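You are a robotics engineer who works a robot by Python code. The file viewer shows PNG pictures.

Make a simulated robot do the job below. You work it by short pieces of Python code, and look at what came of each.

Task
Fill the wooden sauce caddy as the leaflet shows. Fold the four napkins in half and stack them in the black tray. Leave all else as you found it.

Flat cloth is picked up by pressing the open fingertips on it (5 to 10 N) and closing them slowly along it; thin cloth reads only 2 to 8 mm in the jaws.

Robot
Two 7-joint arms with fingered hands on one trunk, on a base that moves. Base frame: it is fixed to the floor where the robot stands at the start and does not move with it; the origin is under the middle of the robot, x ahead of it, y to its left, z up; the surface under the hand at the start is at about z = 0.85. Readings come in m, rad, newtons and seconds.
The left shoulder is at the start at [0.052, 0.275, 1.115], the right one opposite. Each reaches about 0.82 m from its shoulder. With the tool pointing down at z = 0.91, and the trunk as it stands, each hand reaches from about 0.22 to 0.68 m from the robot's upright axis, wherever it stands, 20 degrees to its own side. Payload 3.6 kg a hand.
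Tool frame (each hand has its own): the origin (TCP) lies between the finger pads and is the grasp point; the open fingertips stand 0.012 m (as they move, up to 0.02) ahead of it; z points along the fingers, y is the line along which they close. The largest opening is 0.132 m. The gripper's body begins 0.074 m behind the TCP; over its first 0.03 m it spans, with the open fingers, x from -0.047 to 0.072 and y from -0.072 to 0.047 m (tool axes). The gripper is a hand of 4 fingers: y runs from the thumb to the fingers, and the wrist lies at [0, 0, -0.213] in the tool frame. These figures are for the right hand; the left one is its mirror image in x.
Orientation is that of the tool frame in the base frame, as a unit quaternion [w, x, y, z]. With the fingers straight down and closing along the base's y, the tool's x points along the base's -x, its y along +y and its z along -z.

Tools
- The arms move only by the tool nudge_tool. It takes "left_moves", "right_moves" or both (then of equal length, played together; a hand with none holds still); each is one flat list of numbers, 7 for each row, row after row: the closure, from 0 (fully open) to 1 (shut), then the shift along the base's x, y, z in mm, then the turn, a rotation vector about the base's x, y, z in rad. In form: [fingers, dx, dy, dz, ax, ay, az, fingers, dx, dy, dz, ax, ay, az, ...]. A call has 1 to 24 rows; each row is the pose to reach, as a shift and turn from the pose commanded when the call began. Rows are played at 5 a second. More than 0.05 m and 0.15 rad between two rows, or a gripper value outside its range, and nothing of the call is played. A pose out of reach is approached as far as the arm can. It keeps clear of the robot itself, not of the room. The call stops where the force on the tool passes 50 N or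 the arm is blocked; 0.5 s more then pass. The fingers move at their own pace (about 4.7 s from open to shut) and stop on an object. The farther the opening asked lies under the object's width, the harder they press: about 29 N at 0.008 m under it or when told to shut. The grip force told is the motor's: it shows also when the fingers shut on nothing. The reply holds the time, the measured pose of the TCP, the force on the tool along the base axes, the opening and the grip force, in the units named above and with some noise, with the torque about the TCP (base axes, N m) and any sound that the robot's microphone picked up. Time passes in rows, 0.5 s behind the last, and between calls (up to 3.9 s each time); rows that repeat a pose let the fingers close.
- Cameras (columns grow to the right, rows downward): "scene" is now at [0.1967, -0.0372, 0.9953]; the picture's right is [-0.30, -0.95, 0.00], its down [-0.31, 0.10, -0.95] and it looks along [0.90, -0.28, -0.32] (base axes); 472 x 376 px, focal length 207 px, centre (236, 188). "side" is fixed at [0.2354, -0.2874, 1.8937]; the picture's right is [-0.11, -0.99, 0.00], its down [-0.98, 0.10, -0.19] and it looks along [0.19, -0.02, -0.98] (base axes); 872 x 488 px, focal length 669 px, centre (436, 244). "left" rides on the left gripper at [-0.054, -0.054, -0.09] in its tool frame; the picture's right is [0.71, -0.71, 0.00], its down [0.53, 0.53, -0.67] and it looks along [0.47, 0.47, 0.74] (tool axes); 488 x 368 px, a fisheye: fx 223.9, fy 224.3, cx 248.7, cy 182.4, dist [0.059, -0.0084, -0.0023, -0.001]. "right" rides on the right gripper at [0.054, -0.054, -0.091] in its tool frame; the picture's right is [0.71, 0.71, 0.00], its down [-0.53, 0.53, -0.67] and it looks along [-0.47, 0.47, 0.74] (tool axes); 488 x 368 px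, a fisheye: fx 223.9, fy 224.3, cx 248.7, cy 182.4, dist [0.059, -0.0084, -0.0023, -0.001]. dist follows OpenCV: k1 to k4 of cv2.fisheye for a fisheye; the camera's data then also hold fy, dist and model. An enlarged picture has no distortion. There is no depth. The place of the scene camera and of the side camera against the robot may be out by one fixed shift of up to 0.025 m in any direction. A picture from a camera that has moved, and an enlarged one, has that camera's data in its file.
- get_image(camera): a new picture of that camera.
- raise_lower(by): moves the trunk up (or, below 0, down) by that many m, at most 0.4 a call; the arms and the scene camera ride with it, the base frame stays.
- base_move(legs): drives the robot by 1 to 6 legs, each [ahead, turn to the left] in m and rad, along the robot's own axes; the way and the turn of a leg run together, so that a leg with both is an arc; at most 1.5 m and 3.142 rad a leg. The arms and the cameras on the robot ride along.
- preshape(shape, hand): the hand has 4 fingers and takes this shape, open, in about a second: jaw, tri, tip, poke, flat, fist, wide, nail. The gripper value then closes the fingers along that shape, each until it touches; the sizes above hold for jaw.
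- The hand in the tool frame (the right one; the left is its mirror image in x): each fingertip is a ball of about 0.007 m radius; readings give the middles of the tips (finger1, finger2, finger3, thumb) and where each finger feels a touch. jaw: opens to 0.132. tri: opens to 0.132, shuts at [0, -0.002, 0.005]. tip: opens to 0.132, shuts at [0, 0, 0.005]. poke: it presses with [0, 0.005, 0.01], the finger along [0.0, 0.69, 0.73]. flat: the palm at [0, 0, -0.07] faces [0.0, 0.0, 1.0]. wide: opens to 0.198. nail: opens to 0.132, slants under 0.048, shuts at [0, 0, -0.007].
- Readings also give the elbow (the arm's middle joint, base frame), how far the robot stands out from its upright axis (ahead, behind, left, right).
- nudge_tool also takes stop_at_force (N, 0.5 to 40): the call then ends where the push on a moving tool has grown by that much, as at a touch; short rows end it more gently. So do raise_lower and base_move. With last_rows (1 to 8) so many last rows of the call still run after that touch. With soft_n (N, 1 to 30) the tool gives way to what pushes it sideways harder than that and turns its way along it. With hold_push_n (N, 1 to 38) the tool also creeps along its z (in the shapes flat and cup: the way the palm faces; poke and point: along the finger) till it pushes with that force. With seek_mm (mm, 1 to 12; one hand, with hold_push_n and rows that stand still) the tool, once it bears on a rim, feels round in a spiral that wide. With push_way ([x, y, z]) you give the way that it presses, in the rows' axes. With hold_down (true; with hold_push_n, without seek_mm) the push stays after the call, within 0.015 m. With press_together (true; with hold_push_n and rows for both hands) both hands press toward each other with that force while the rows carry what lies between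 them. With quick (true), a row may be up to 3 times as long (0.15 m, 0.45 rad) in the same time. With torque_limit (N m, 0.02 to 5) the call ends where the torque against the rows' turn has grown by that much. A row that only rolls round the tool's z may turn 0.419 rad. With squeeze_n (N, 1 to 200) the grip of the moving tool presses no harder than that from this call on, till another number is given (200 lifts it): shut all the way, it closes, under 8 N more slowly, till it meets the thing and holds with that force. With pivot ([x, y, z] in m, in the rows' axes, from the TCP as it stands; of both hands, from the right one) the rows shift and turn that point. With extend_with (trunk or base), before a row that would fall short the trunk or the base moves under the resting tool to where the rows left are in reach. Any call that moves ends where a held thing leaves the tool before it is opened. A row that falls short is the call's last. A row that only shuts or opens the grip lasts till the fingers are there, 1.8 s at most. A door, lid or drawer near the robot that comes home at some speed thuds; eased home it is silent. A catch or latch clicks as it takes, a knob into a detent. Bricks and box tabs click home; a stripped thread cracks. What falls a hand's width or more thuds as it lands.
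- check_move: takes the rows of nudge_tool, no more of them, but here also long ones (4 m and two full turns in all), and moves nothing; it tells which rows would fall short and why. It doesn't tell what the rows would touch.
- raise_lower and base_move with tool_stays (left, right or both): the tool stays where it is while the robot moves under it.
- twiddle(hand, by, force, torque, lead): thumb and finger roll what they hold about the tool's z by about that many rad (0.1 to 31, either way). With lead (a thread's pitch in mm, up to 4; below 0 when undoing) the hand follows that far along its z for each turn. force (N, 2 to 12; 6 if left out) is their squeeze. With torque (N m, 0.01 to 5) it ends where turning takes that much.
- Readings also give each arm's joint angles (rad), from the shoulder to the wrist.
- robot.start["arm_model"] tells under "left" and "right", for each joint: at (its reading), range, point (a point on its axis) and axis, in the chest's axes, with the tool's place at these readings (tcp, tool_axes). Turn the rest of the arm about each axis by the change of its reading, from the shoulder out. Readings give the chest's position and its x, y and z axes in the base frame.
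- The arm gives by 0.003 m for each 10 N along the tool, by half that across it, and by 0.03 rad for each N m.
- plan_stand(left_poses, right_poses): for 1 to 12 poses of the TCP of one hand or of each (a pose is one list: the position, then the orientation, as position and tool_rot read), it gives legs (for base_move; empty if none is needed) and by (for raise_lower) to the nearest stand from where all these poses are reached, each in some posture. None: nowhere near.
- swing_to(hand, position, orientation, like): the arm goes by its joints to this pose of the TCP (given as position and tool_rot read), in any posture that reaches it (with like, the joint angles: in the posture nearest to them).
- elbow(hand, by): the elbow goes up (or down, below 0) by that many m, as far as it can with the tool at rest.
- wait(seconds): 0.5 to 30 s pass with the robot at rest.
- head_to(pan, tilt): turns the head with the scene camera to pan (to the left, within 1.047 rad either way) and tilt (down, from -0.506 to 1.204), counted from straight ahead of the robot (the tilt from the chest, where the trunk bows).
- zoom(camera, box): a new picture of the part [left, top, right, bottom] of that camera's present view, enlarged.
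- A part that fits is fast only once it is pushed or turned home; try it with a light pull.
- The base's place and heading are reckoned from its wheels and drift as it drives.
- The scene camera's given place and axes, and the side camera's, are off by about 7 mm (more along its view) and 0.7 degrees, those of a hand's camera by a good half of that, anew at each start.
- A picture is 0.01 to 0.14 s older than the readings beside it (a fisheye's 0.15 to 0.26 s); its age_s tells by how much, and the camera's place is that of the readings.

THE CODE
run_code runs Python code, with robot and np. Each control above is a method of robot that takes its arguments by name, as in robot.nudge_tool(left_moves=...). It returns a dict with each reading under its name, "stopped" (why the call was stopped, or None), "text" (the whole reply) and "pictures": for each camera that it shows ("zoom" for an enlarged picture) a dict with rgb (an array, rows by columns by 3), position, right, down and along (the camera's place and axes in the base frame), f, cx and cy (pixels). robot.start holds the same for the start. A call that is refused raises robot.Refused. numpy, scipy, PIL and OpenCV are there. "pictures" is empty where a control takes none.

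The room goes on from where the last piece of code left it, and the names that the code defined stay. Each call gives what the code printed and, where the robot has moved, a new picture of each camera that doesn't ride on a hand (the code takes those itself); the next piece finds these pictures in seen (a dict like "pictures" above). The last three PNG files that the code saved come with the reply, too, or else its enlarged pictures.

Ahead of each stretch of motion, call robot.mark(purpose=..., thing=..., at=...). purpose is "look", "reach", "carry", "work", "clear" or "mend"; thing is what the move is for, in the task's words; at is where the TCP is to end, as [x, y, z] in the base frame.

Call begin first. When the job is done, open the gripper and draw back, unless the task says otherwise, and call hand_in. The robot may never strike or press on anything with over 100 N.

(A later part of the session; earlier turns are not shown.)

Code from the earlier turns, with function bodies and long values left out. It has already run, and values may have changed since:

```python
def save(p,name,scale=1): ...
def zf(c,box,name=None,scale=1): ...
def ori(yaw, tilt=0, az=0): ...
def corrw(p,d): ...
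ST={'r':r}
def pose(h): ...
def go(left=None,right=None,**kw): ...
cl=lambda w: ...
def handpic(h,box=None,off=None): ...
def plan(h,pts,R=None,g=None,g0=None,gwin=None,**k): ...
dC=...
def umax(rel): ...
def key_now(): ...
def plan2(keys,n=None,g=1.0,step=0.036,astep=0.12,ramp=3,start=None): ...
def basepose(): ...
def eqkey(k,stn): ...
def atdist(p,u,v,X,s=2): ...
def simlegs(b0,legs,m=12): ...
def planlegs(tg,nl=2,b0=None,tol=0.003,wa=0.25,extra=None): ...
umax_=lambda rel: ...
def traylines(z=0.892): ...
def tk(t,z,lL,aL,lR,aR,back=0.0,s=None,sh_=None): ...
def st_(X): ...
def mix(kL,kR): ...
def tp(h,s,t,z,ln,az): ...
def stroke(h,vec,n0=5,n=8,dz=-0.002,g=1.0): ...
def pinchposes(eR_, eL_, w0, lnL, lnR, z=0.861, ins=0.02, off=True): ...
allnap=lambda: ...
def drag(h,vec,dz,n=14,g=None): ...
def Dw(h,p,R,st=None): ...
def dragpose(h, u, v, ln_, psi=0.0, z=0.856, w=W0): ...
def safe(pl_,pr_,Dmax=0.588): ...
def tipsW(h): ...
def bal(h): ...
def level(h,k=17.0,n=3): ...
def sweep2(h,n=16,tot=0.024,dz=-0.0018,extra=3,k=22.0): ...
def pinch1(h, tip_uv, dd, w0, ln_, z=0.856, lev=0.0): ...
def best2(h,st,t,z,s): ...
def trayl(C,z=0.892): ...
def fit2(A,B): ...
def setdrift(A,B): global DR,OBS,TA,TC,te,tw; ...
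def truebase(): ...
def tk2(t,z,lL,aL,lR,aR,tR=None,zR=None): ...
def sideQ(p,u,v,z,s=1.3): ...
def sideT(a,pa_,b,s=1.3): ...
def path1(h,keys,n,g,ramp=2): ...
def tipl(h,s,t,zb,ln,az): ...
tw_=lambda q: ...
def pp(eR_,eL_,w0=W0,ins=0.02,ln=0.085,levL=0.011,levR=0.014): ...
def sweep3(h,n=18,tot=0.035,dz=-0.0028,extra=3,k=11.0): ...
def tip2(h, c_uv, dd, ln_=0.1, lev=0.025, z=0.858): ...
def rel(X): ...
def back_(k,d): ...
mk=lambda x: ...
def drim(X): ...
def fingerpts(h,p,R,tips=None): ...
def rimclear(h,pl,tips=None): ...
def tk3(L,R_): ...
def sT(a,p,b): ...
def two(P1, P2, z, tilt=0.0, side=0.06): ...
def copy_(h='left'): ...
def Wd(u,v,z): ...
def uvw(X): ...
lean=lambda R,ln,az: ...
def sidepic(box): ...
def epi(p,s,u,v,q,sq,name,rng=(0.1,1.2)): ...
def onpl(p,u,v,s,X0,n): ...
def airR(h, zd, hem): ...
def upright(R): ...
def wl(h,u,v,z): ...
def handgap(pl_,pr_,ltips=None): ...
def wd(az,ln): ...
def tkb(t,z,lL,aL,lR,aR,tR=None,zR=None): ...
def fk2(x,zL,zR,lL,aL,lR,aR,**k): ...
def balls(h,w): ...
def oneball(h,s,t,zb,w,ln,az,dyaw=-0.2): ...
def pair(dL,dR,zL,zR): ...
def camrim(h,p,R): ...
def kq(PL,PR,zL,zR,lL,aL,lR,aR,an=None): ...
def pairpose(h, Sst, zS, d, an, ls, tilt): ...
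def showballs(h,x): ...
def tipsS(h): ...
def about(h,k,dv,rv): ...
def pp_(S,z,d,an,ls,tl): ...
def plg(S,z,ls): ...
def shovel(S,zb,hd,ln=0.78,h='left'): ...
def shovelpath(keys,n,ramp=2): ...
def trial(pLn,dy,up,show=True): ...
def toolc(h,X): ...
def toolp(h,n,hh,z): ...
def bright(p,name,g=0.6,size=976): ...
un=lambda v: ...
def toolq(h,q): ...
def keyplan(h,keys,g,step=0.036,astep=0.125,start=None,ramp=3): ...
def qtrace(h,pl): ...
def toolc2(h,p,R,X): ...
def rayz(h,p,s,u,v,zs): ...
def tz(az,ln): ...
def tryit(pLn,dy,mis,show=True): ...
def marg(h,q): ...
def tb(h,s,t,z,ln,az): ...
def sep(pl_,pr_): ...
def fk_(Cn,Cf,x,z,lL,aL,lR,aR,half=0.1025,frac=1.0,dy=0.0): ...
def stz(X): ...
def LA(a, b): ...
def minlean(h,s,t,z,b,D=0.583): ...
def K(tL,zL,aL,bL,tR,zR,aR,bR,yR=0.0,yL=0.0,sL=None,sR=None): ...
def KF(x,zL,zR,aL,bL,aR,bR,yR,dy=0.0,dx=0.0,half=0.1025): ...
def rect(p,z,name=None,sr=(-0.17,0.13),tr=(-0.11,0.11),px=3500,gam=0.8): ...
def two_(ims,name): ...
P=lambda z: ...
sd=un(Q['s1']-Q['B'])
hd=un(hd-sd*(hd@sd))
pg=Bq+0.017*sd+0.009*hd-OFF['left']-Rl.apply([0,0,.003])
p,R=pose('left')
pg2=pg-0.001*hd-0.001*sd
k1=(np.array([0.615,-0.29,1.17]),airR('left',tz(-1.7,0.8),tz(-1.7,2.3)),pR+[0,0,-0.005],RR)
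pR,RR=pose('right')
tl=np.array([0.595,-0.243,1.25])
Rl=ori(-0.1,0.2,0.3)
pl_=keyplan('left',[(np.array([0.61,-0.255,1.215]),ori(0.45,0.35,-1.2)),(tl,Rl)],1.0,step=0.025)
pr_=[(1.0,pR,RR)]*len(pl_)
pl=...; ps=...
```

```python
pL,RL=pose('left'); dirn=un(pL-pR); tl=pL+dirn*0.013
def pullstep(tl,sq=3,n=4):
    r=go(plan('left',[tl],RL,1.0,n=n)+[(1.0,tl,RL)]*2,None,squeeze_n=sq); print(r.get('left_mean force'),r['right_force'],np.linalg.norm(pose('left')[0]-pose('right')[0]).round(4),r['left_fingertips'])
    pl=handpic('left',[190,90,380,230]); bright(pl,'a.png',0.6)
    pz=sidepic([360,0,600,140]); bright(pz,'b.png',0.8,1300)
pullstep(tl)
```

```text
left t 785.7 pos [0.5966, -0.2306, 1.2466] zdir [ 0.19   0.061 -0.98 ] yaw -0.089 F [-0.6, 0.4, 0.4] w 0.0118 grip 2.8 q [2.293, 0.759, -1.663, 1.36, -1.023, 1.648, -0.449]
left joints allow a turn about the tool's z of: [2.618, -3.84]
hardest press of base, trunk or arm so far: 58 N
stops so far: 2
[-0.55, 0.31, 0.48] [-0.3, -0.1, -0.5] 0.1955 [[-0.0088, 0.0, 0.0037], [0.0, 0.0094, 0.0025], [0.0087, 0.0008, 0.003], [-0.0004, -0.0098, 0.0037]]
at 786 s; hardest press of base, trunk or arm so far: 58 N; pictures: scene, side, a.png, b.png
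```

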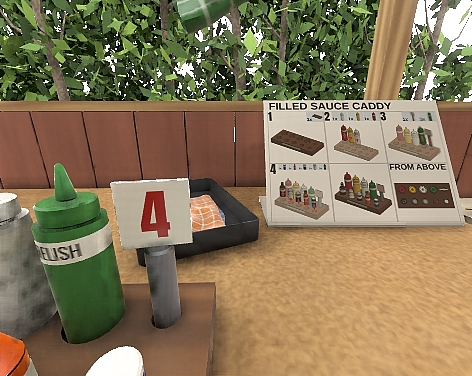

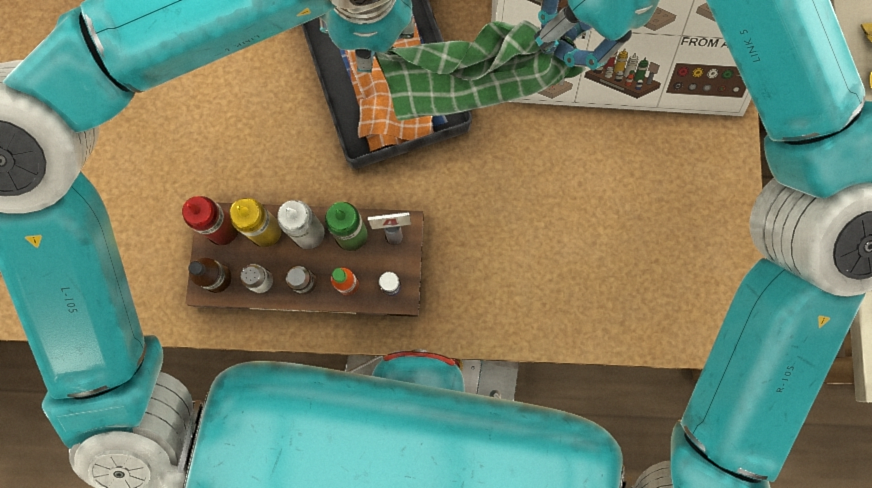

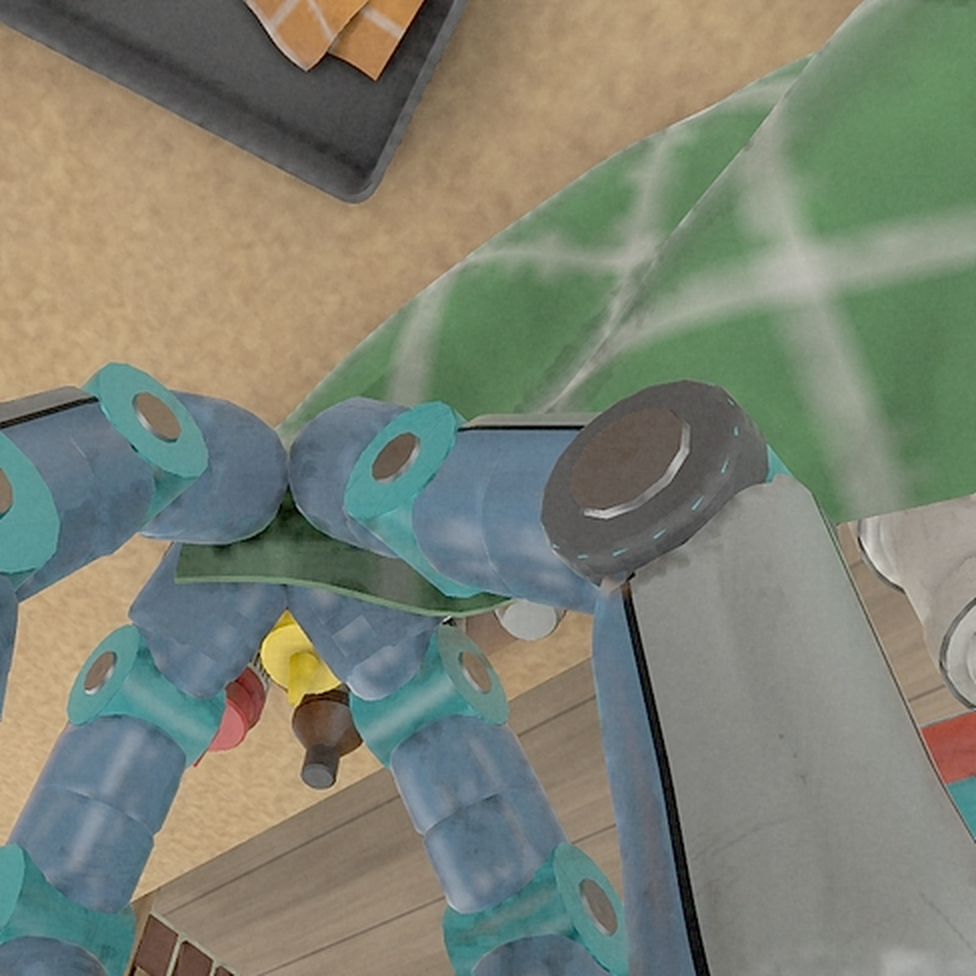

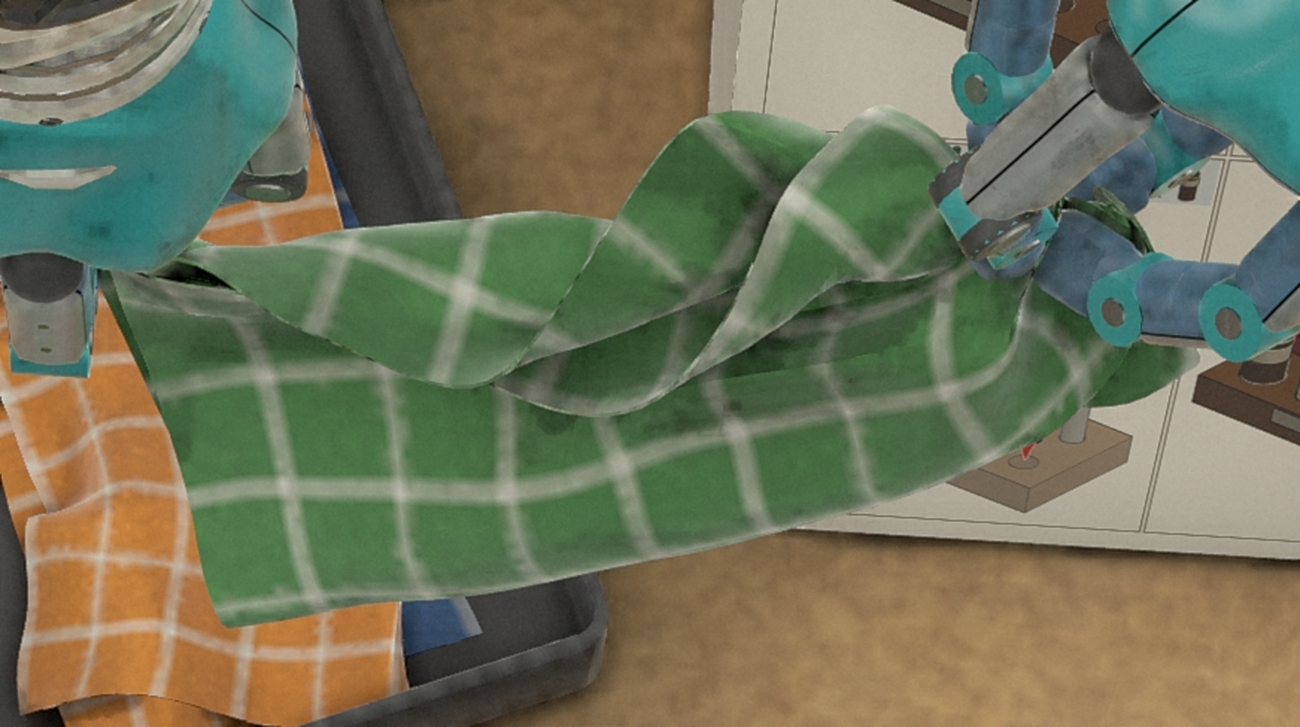

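```python
tl=tl+dirn*0.010; pullstep(tl)
```

```text
left t 787.5 pos [0.5978, -0.2206, 1.2466] zdir [ 0.19   0.061 -0.98 ] yaw -0.089 F [-0.6, 0.3, 0.3] w 0.0101 grip 3.1 q [2.29, 0.789, -1.663, 1.386, -1.028, 1.648, -0.452]
left joints allow a turn about the tool's z of: [2.618, -3.84]
hardest press of base, trunk or arm so far: 58 N
stops so far: 2
[-0.72, 0.26, 0.36] [-0.3, 0.0, -0.4] 0.2054 [[-0.0088, 0.0, 0.0037], [0.0, 0.0094, 0.0025], [0.009, 0.0001, 0.0042], [-0.0004, -0.0098, 0.0037]]
at 788 s; hardest press of base, trunk or arm so far: 58 N; pictures: scene, side, a.png, b.png
```

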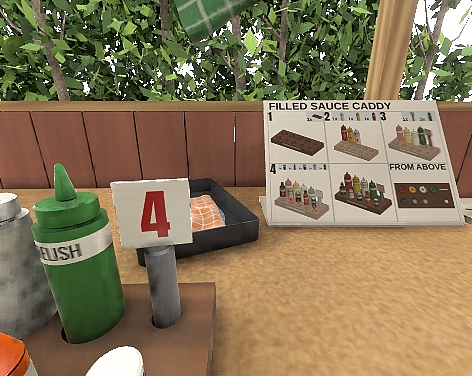

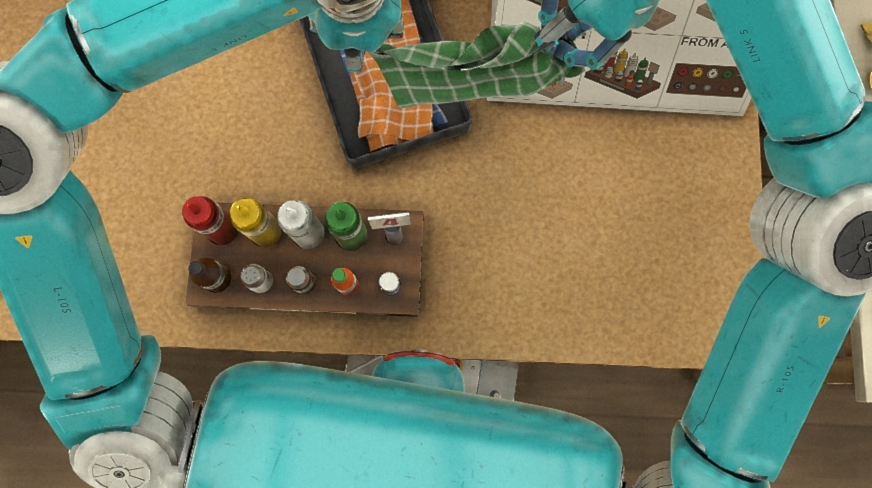

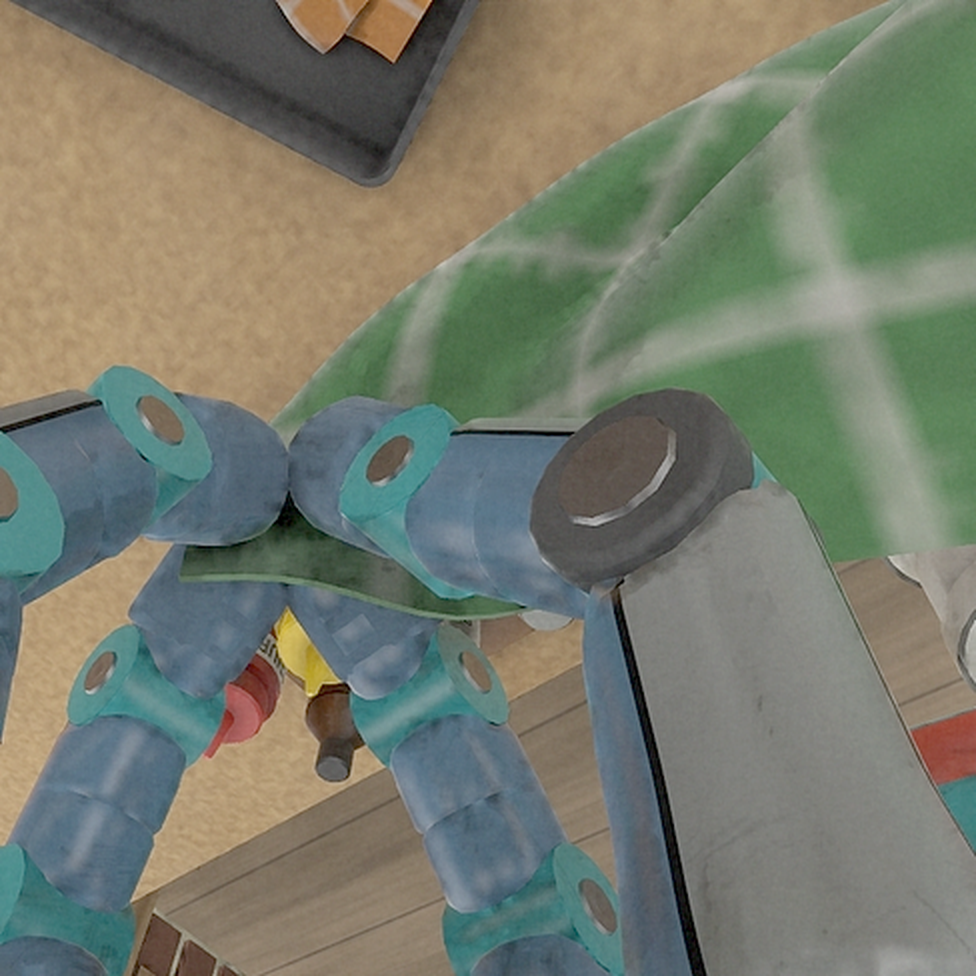

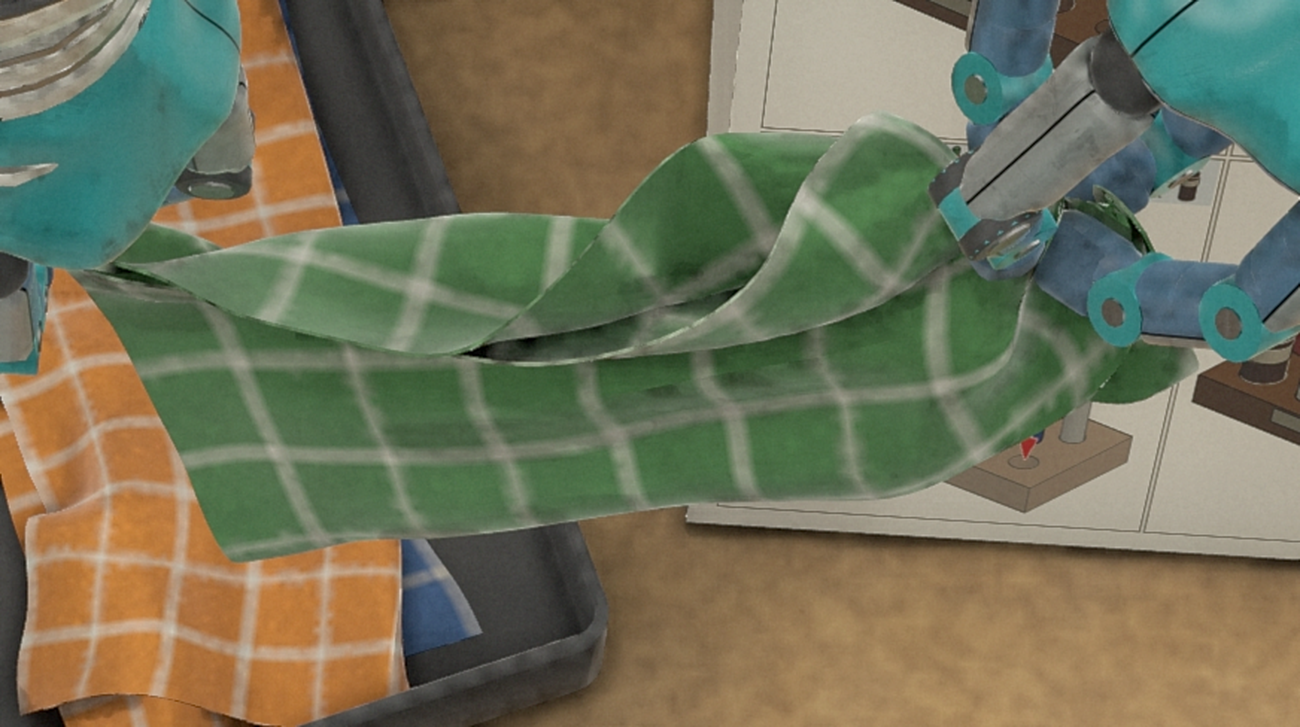

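```python
tl=tl+dirn*0.006; pullstep(tl,n=3)
```

```text
left t 789.1 pos [0.599, -0.2149, 1.2452] zdir [ 0.19   0.061 -0.98 ] yaw -0.089 F [-0.4, -0.2, 0.5] w 0.0101 grip 3.4 q [2.286, 0.806, -1.665, 1.401, -1.031, 1.644, -0.456]
left joints allow a turn about the tool's z of: [2.618, -3.84]
hardest press of base, trunk or arm so far: 58 N
stops so far: 2
[-0.58, -0.11, 0.61] [-0.3, 0.2, -0.4] 0.2113 [[-0.0088, 0.0, 0.0037], [0.0, 0.0094, 0.0025], [0.009, 0.0001, 0.0042], [-0.0004, -0.0098, 0.0037]]
at 789 s; hardest press of base, trunk or arm so far: 58 N; pictures: scene, side, a.png, b.png
```

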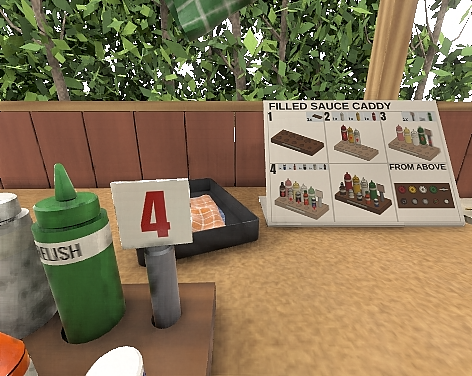

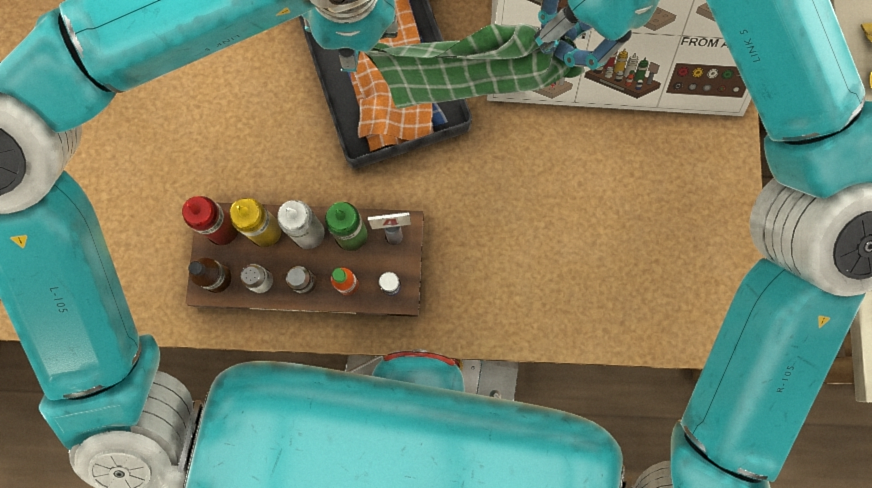

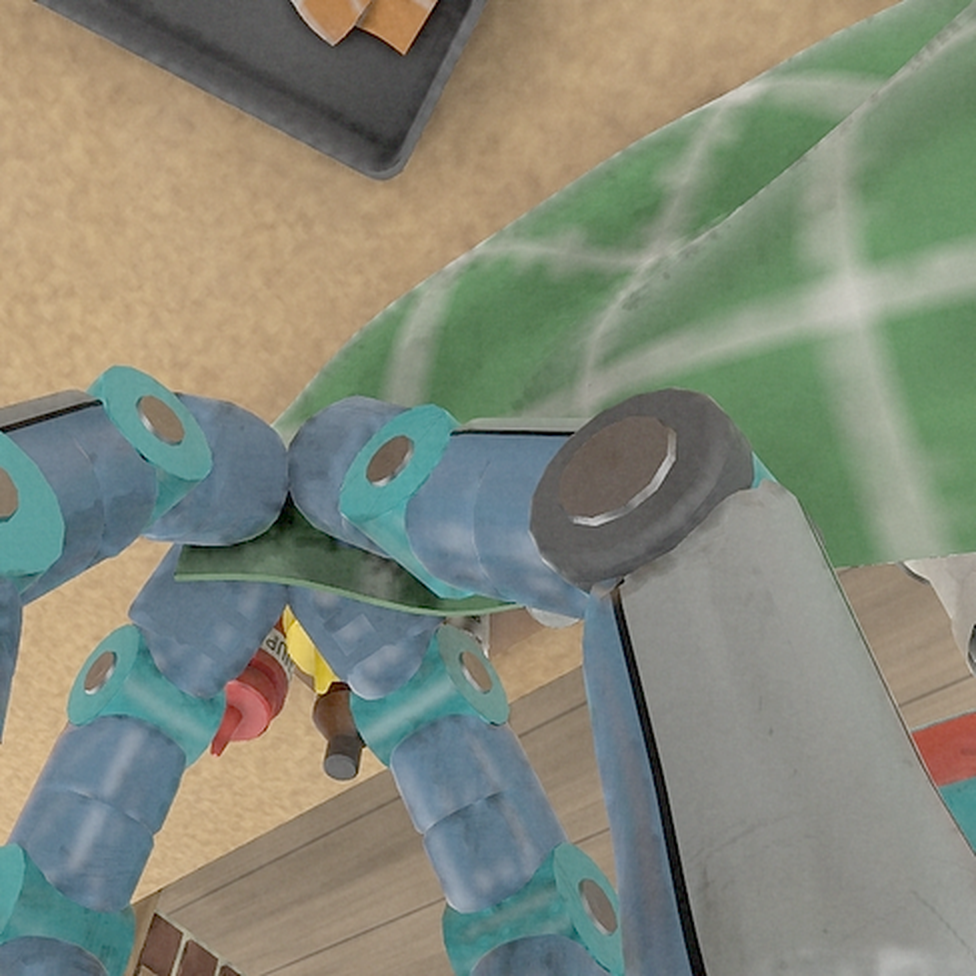

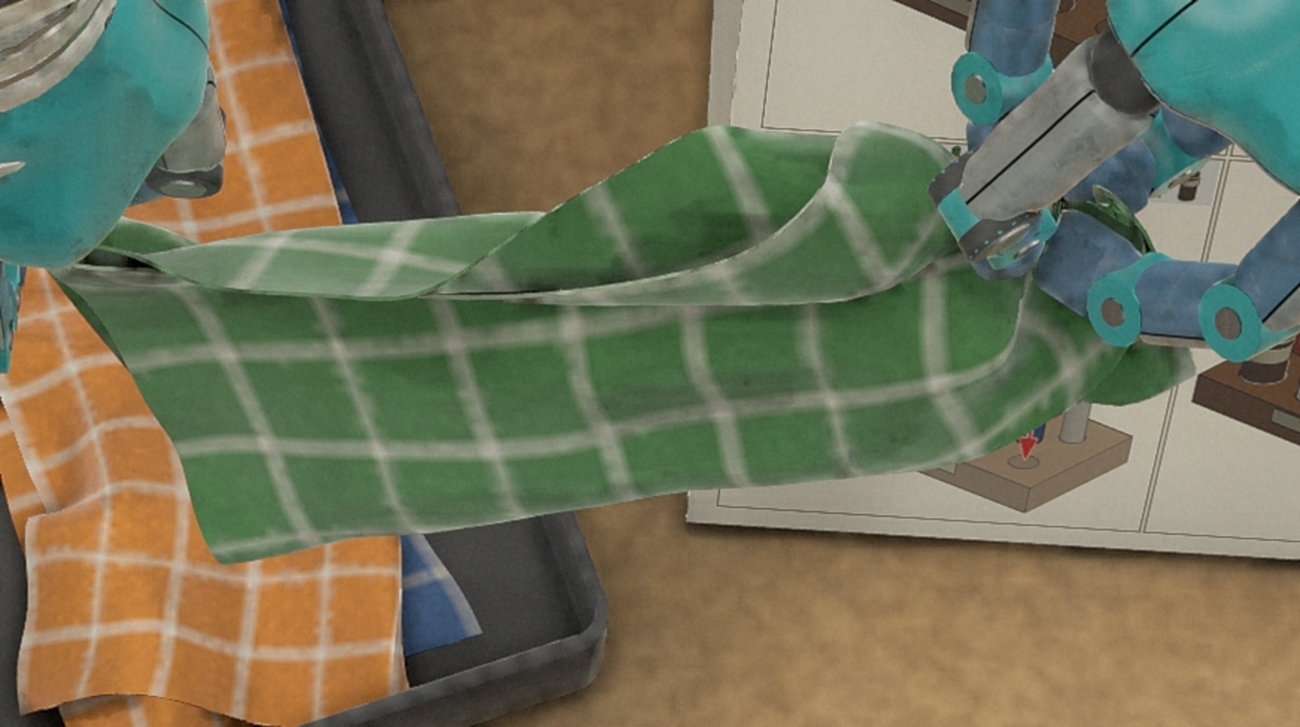

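```python
tl=tl+dirn*0.005; pullstep(tl,n=3)
```

```text
left t 790.2 pos [0.5999, -0.2102, 1.2444] zdir [ 0.19   0.068 -0.979] yaw -0.088 F [-0.5, -0.6, 0.6] w 0.0101 grip 3.0 q [2.286, 0.815, -1.667, 1.41, -1.037, 1.649, -0.459]
left joints allow a turn about the tool's z of: [2.618, -3.84]
hardest press of base, trunk or arm so far: 58 N
stops so far: 2
[-0.49, -0.45, 0.6] [-0.2, 0.7, -0.4] 0.2161 [[-0.0088, 0.0, 0.0037], [0.0, 0.0094, 0.0025], [0.009, 0.0001, 0.0042], [-0.0004, -0.0098, 0.0037]]
at 790 s; hardest press of base, trunk or arm so far: 58 N; pictures: scene, side, a.png, b.png
```

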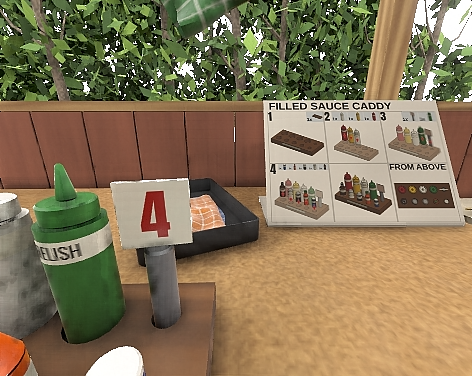

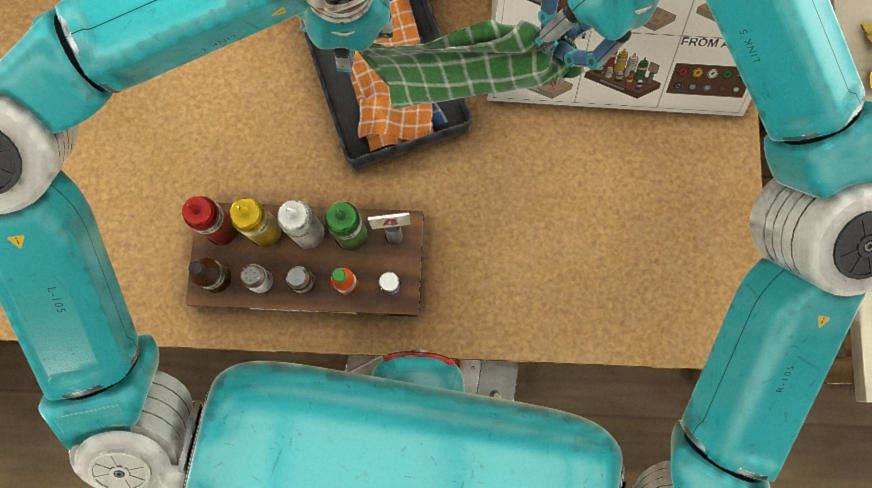

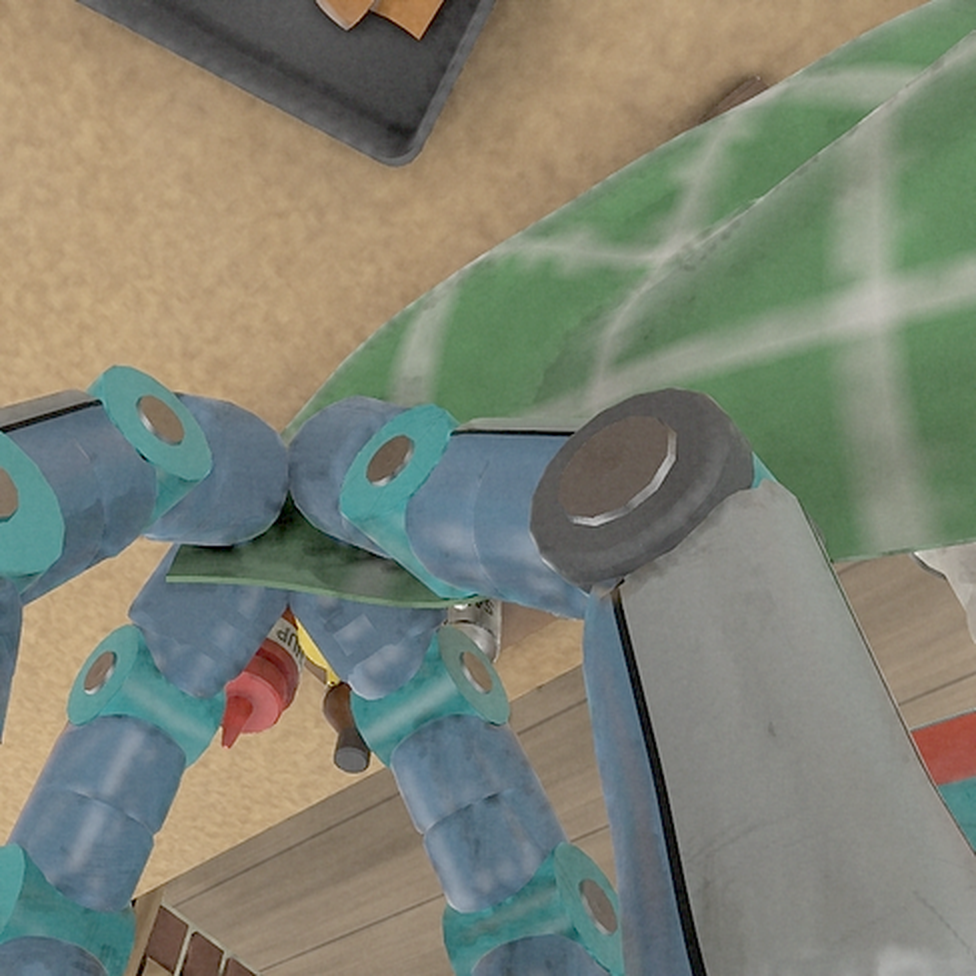

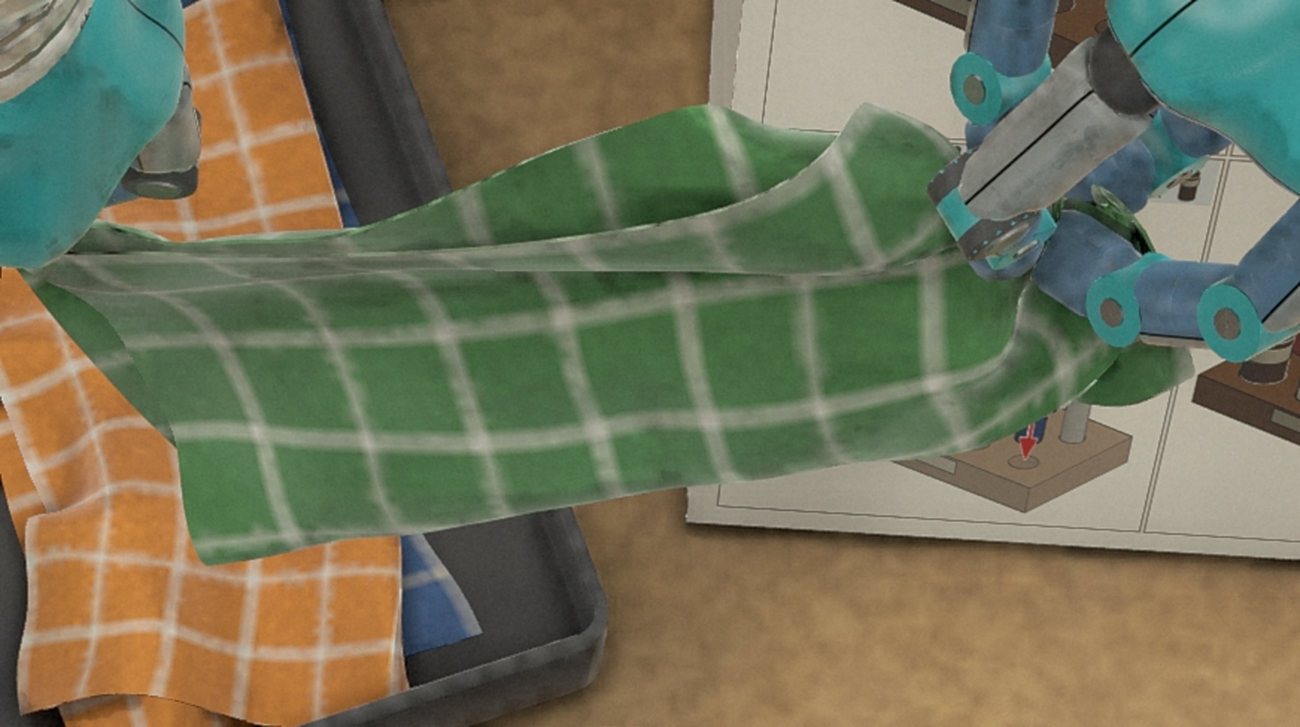

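```python
pl=handpic('left'); bright(pl,'a.png',0.6)
pz=sidepic([300,0,700,224]); bright(pz,'b.png',0.8,1300)
ps=corrw(zf('scene',[0,0,472,376]),dC); bright(ps,'c.png',0.8)
print(ST['r']['left_fingertips'], ST['r']['left_opening'] if 'left_opening' in ST['r'] else None)
print([k for k in ST['r']])
```

```text
[[-0.0088, 0.0, 0.0037], [0.0, 0.0094, 0.0025], [0.009, 0.0001, 0.0042], [-0.0004, -0.0098, 0.0037]] None
['stopped', 'text', 'time', 'left_position', 'left_tool_rot', 'left_force', 'left_mean force', 'left_wrist_torque', 'left_gripper_width', 'left_grasp_force', 'left_shape', 'left_fingertips', 'left_joint angles', 'left_elbow', 'right_position', 'right_tool_rot', 'right_force', 'right_mean force', 'right_wrist_torque', 'right_gripper_width', 'right_grasp_force', 'right_shape', 'right_fingertips', 'right_joint angles', 'right_elbow', "left joints allow a turn about the tool's z of", 'trunk travel left (down, up)', 'robot x, y, heading', 'stands out', 'chest position', 'chest axes', 'head pan, tilt', 'hardest press of base, trunk or arm so far', 'stops so far', 'pictures']
at 790 s; hardest press of base, trunk or arm so far: 58 N; pictures: a.png, b.png, c.png
```

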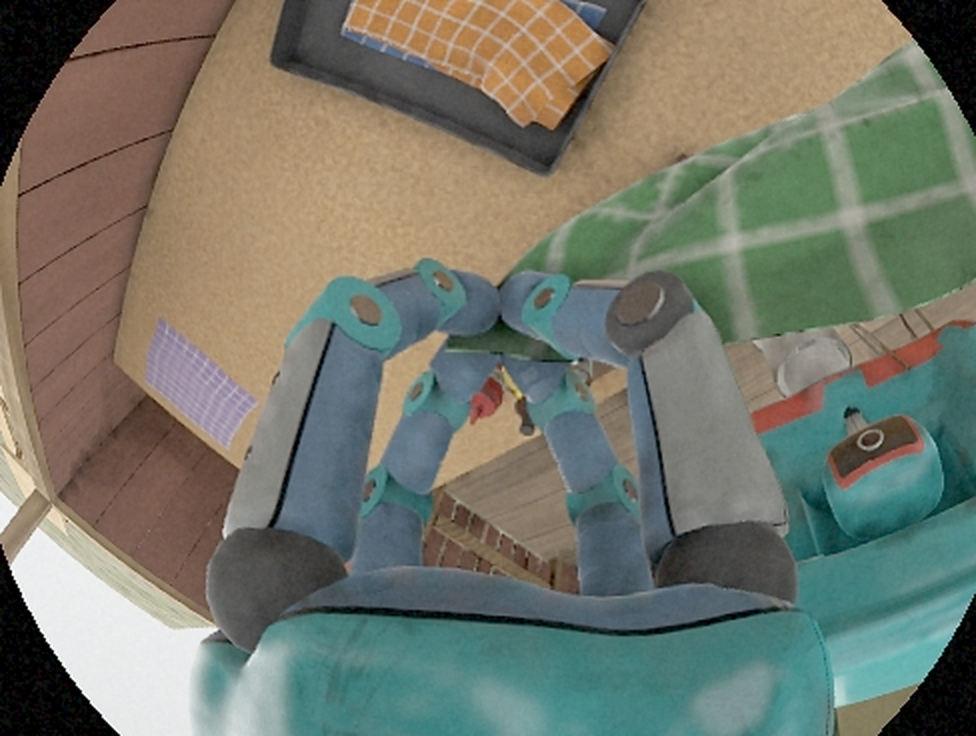

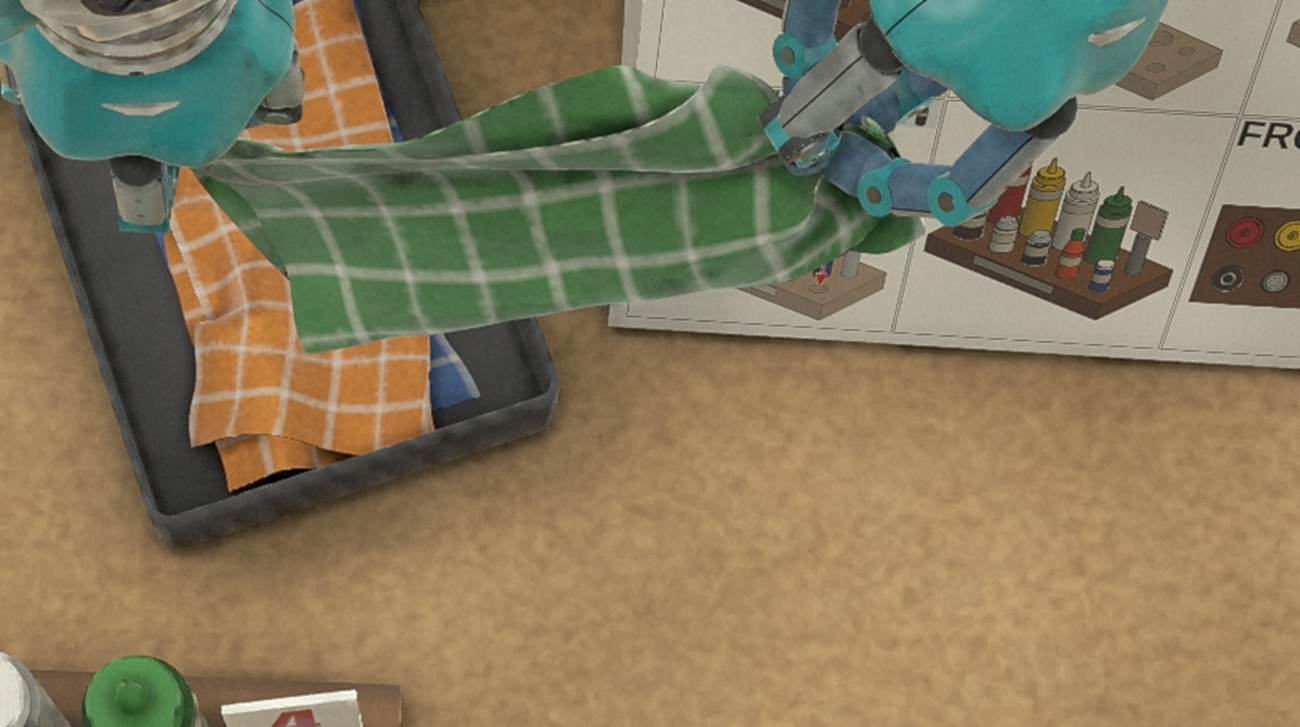

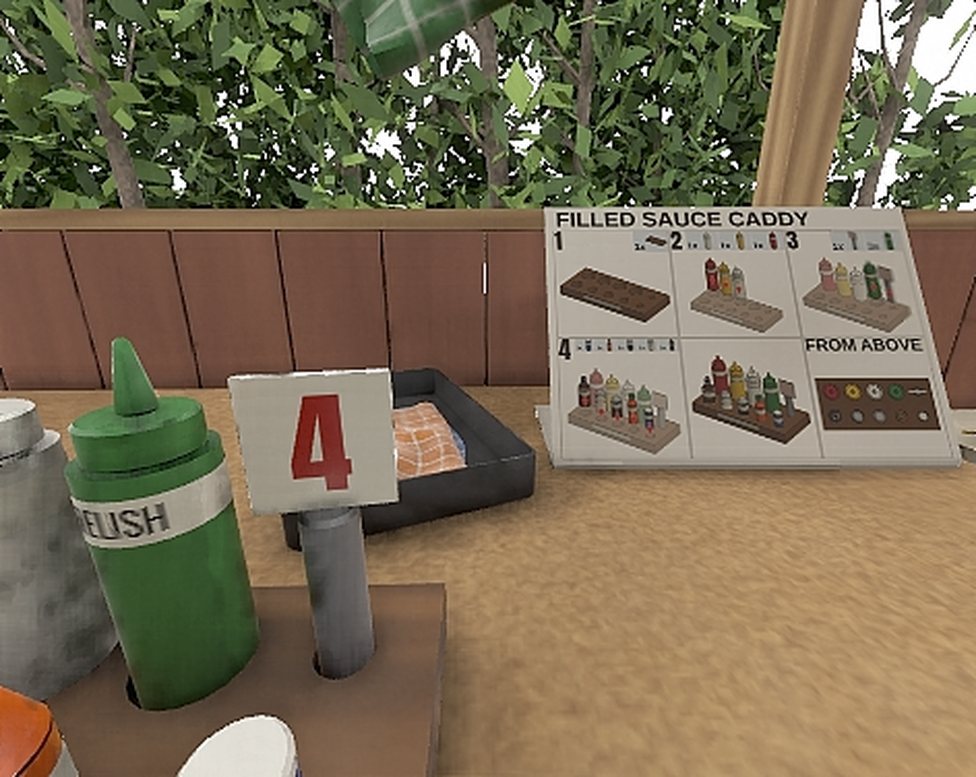

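```python
robot.mark(purpose='mend',thing='green napkin',at=list(map(float,tl+dirn*0.005)))
tl=tl+dirn*0.005; pullstep(tl,sq=3,n=3)
```

```text
left t 791.4 pos [0.6006, -0.2048, 1.2438] zdir [ 0.186  0.059 -0.981] yaw -0.09 F [-0.8, -1.3, 1.1] w 0.0101 grip 2.6 q [2.281, 0.836, -1.665, 1.426, -1.037, 1.644, -0.461]
left joints allow a turn about the tool's z of: [2.618, -3.84]
hardest press of base, trunk or arm so far: 58 N
stops so far: 2
[-0.82, -1.03, 1.14] [-0.1, 1.4, -0.6] 0.2213 [[-0.0088, 0.0, 0.0037], [0.0, 0.0094, 0.0025], [0.0097, -0.0001, 0.0037], [0.0002, -0.0093, 0.0052]]
at 791 s; hardest press of base, trunk or arm so far: 58 N; pictures: scene, side, a.png, b.png
```

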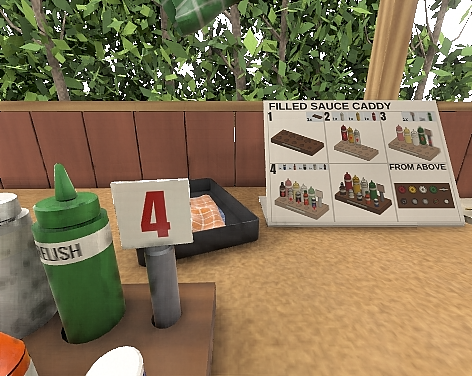

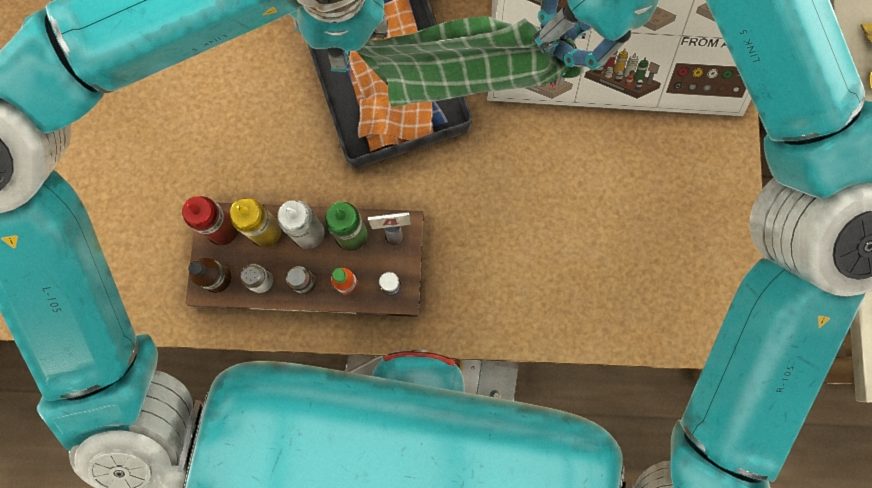

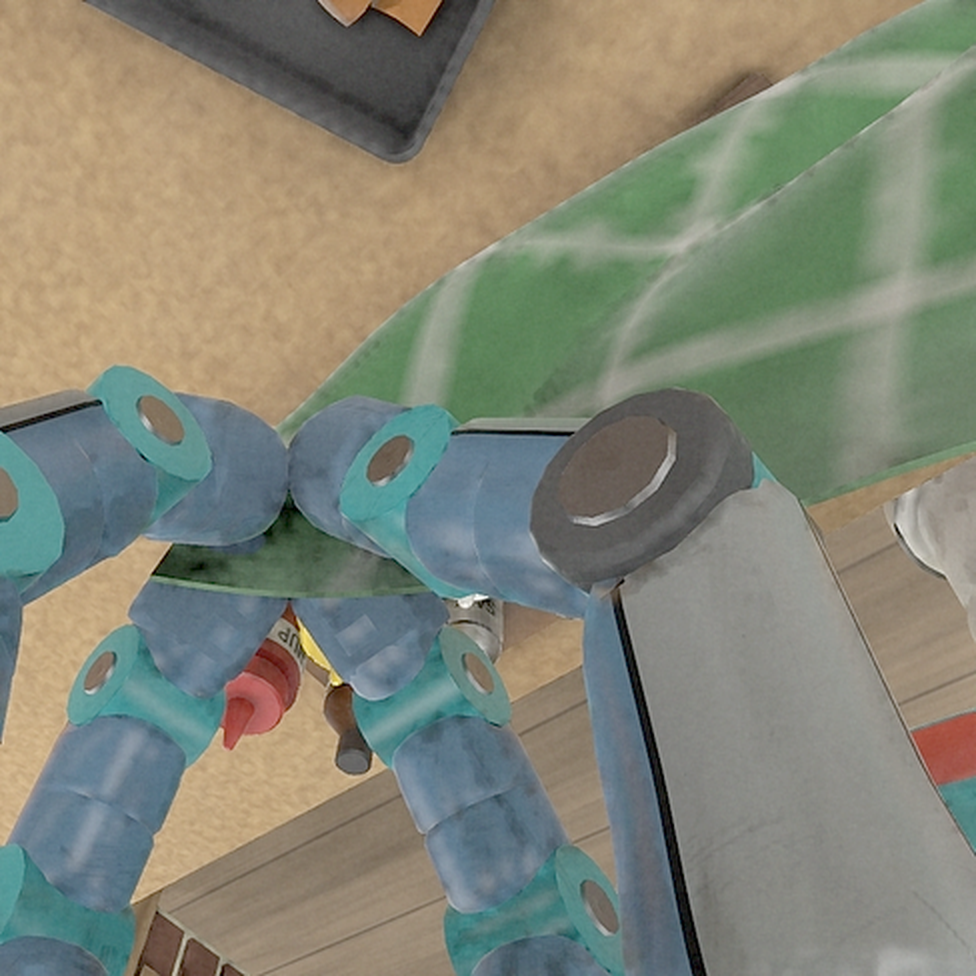

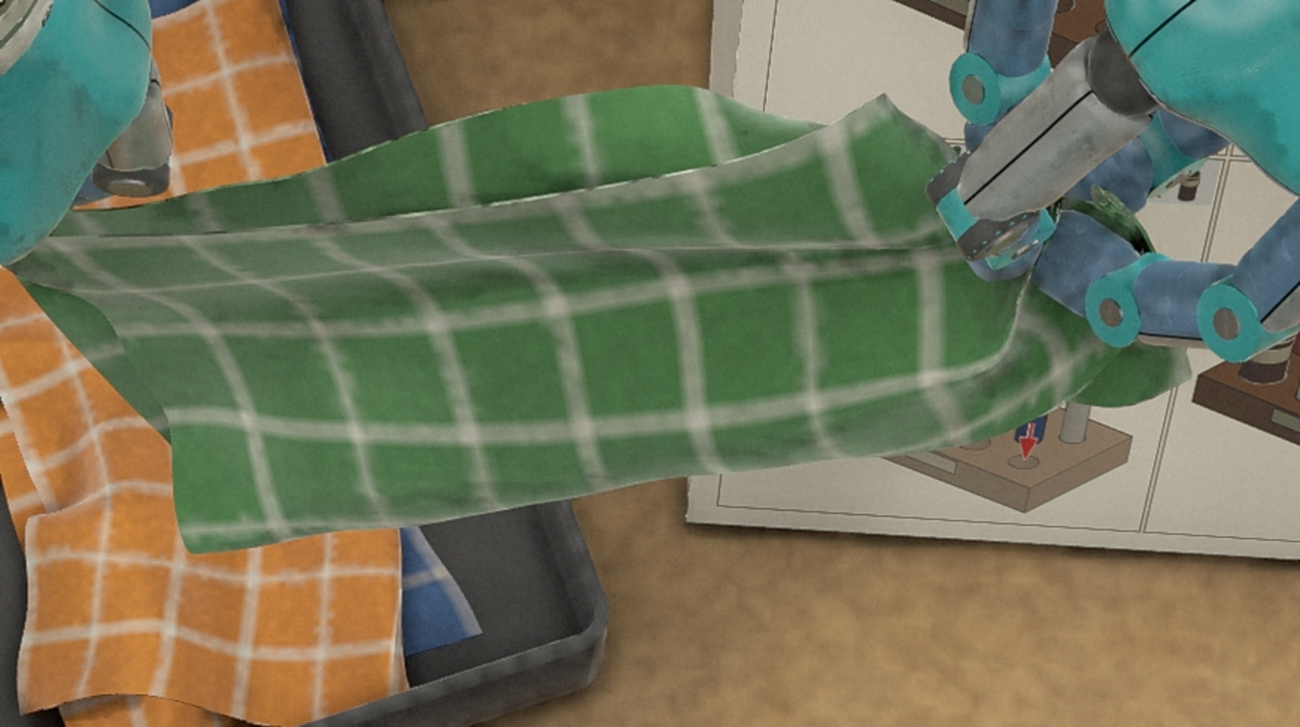

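```python
tl=tl+dirn*0.004; pullstep(tl,sq=1.5,n=3)
```

```text
left t 792.5 pos [0.6013, -0.2012, 1.2428] zdir [ 0.186  0.059 -0.981] yaw -0.09 F [-1.0, -1.6, 0.8] w 0.0088 grip 1.4 q [2.279, 0.846, -1.665, 1.436, -1.04, 1.642, -0.463]
left joints allow a turn about the tool's z of: [2.618, -3.84]
hardest press of base, trunk or arm so far: 58 N
stops so far: 2
[-0.61, -1.42, 0.95] [0.0, 1.8, -0.7] 0.2251 [[-0.01, 0.0004, 0.0057], [0.0, 0.0085, 0.0053], [0.0097, -0.0001, 0.0037], [0.0002, -0.0093, 0.0052]]
at 793 s; hardest press of base, trunk or arm so far: 58 N; pictures: scene, side, a.png, b.png
```

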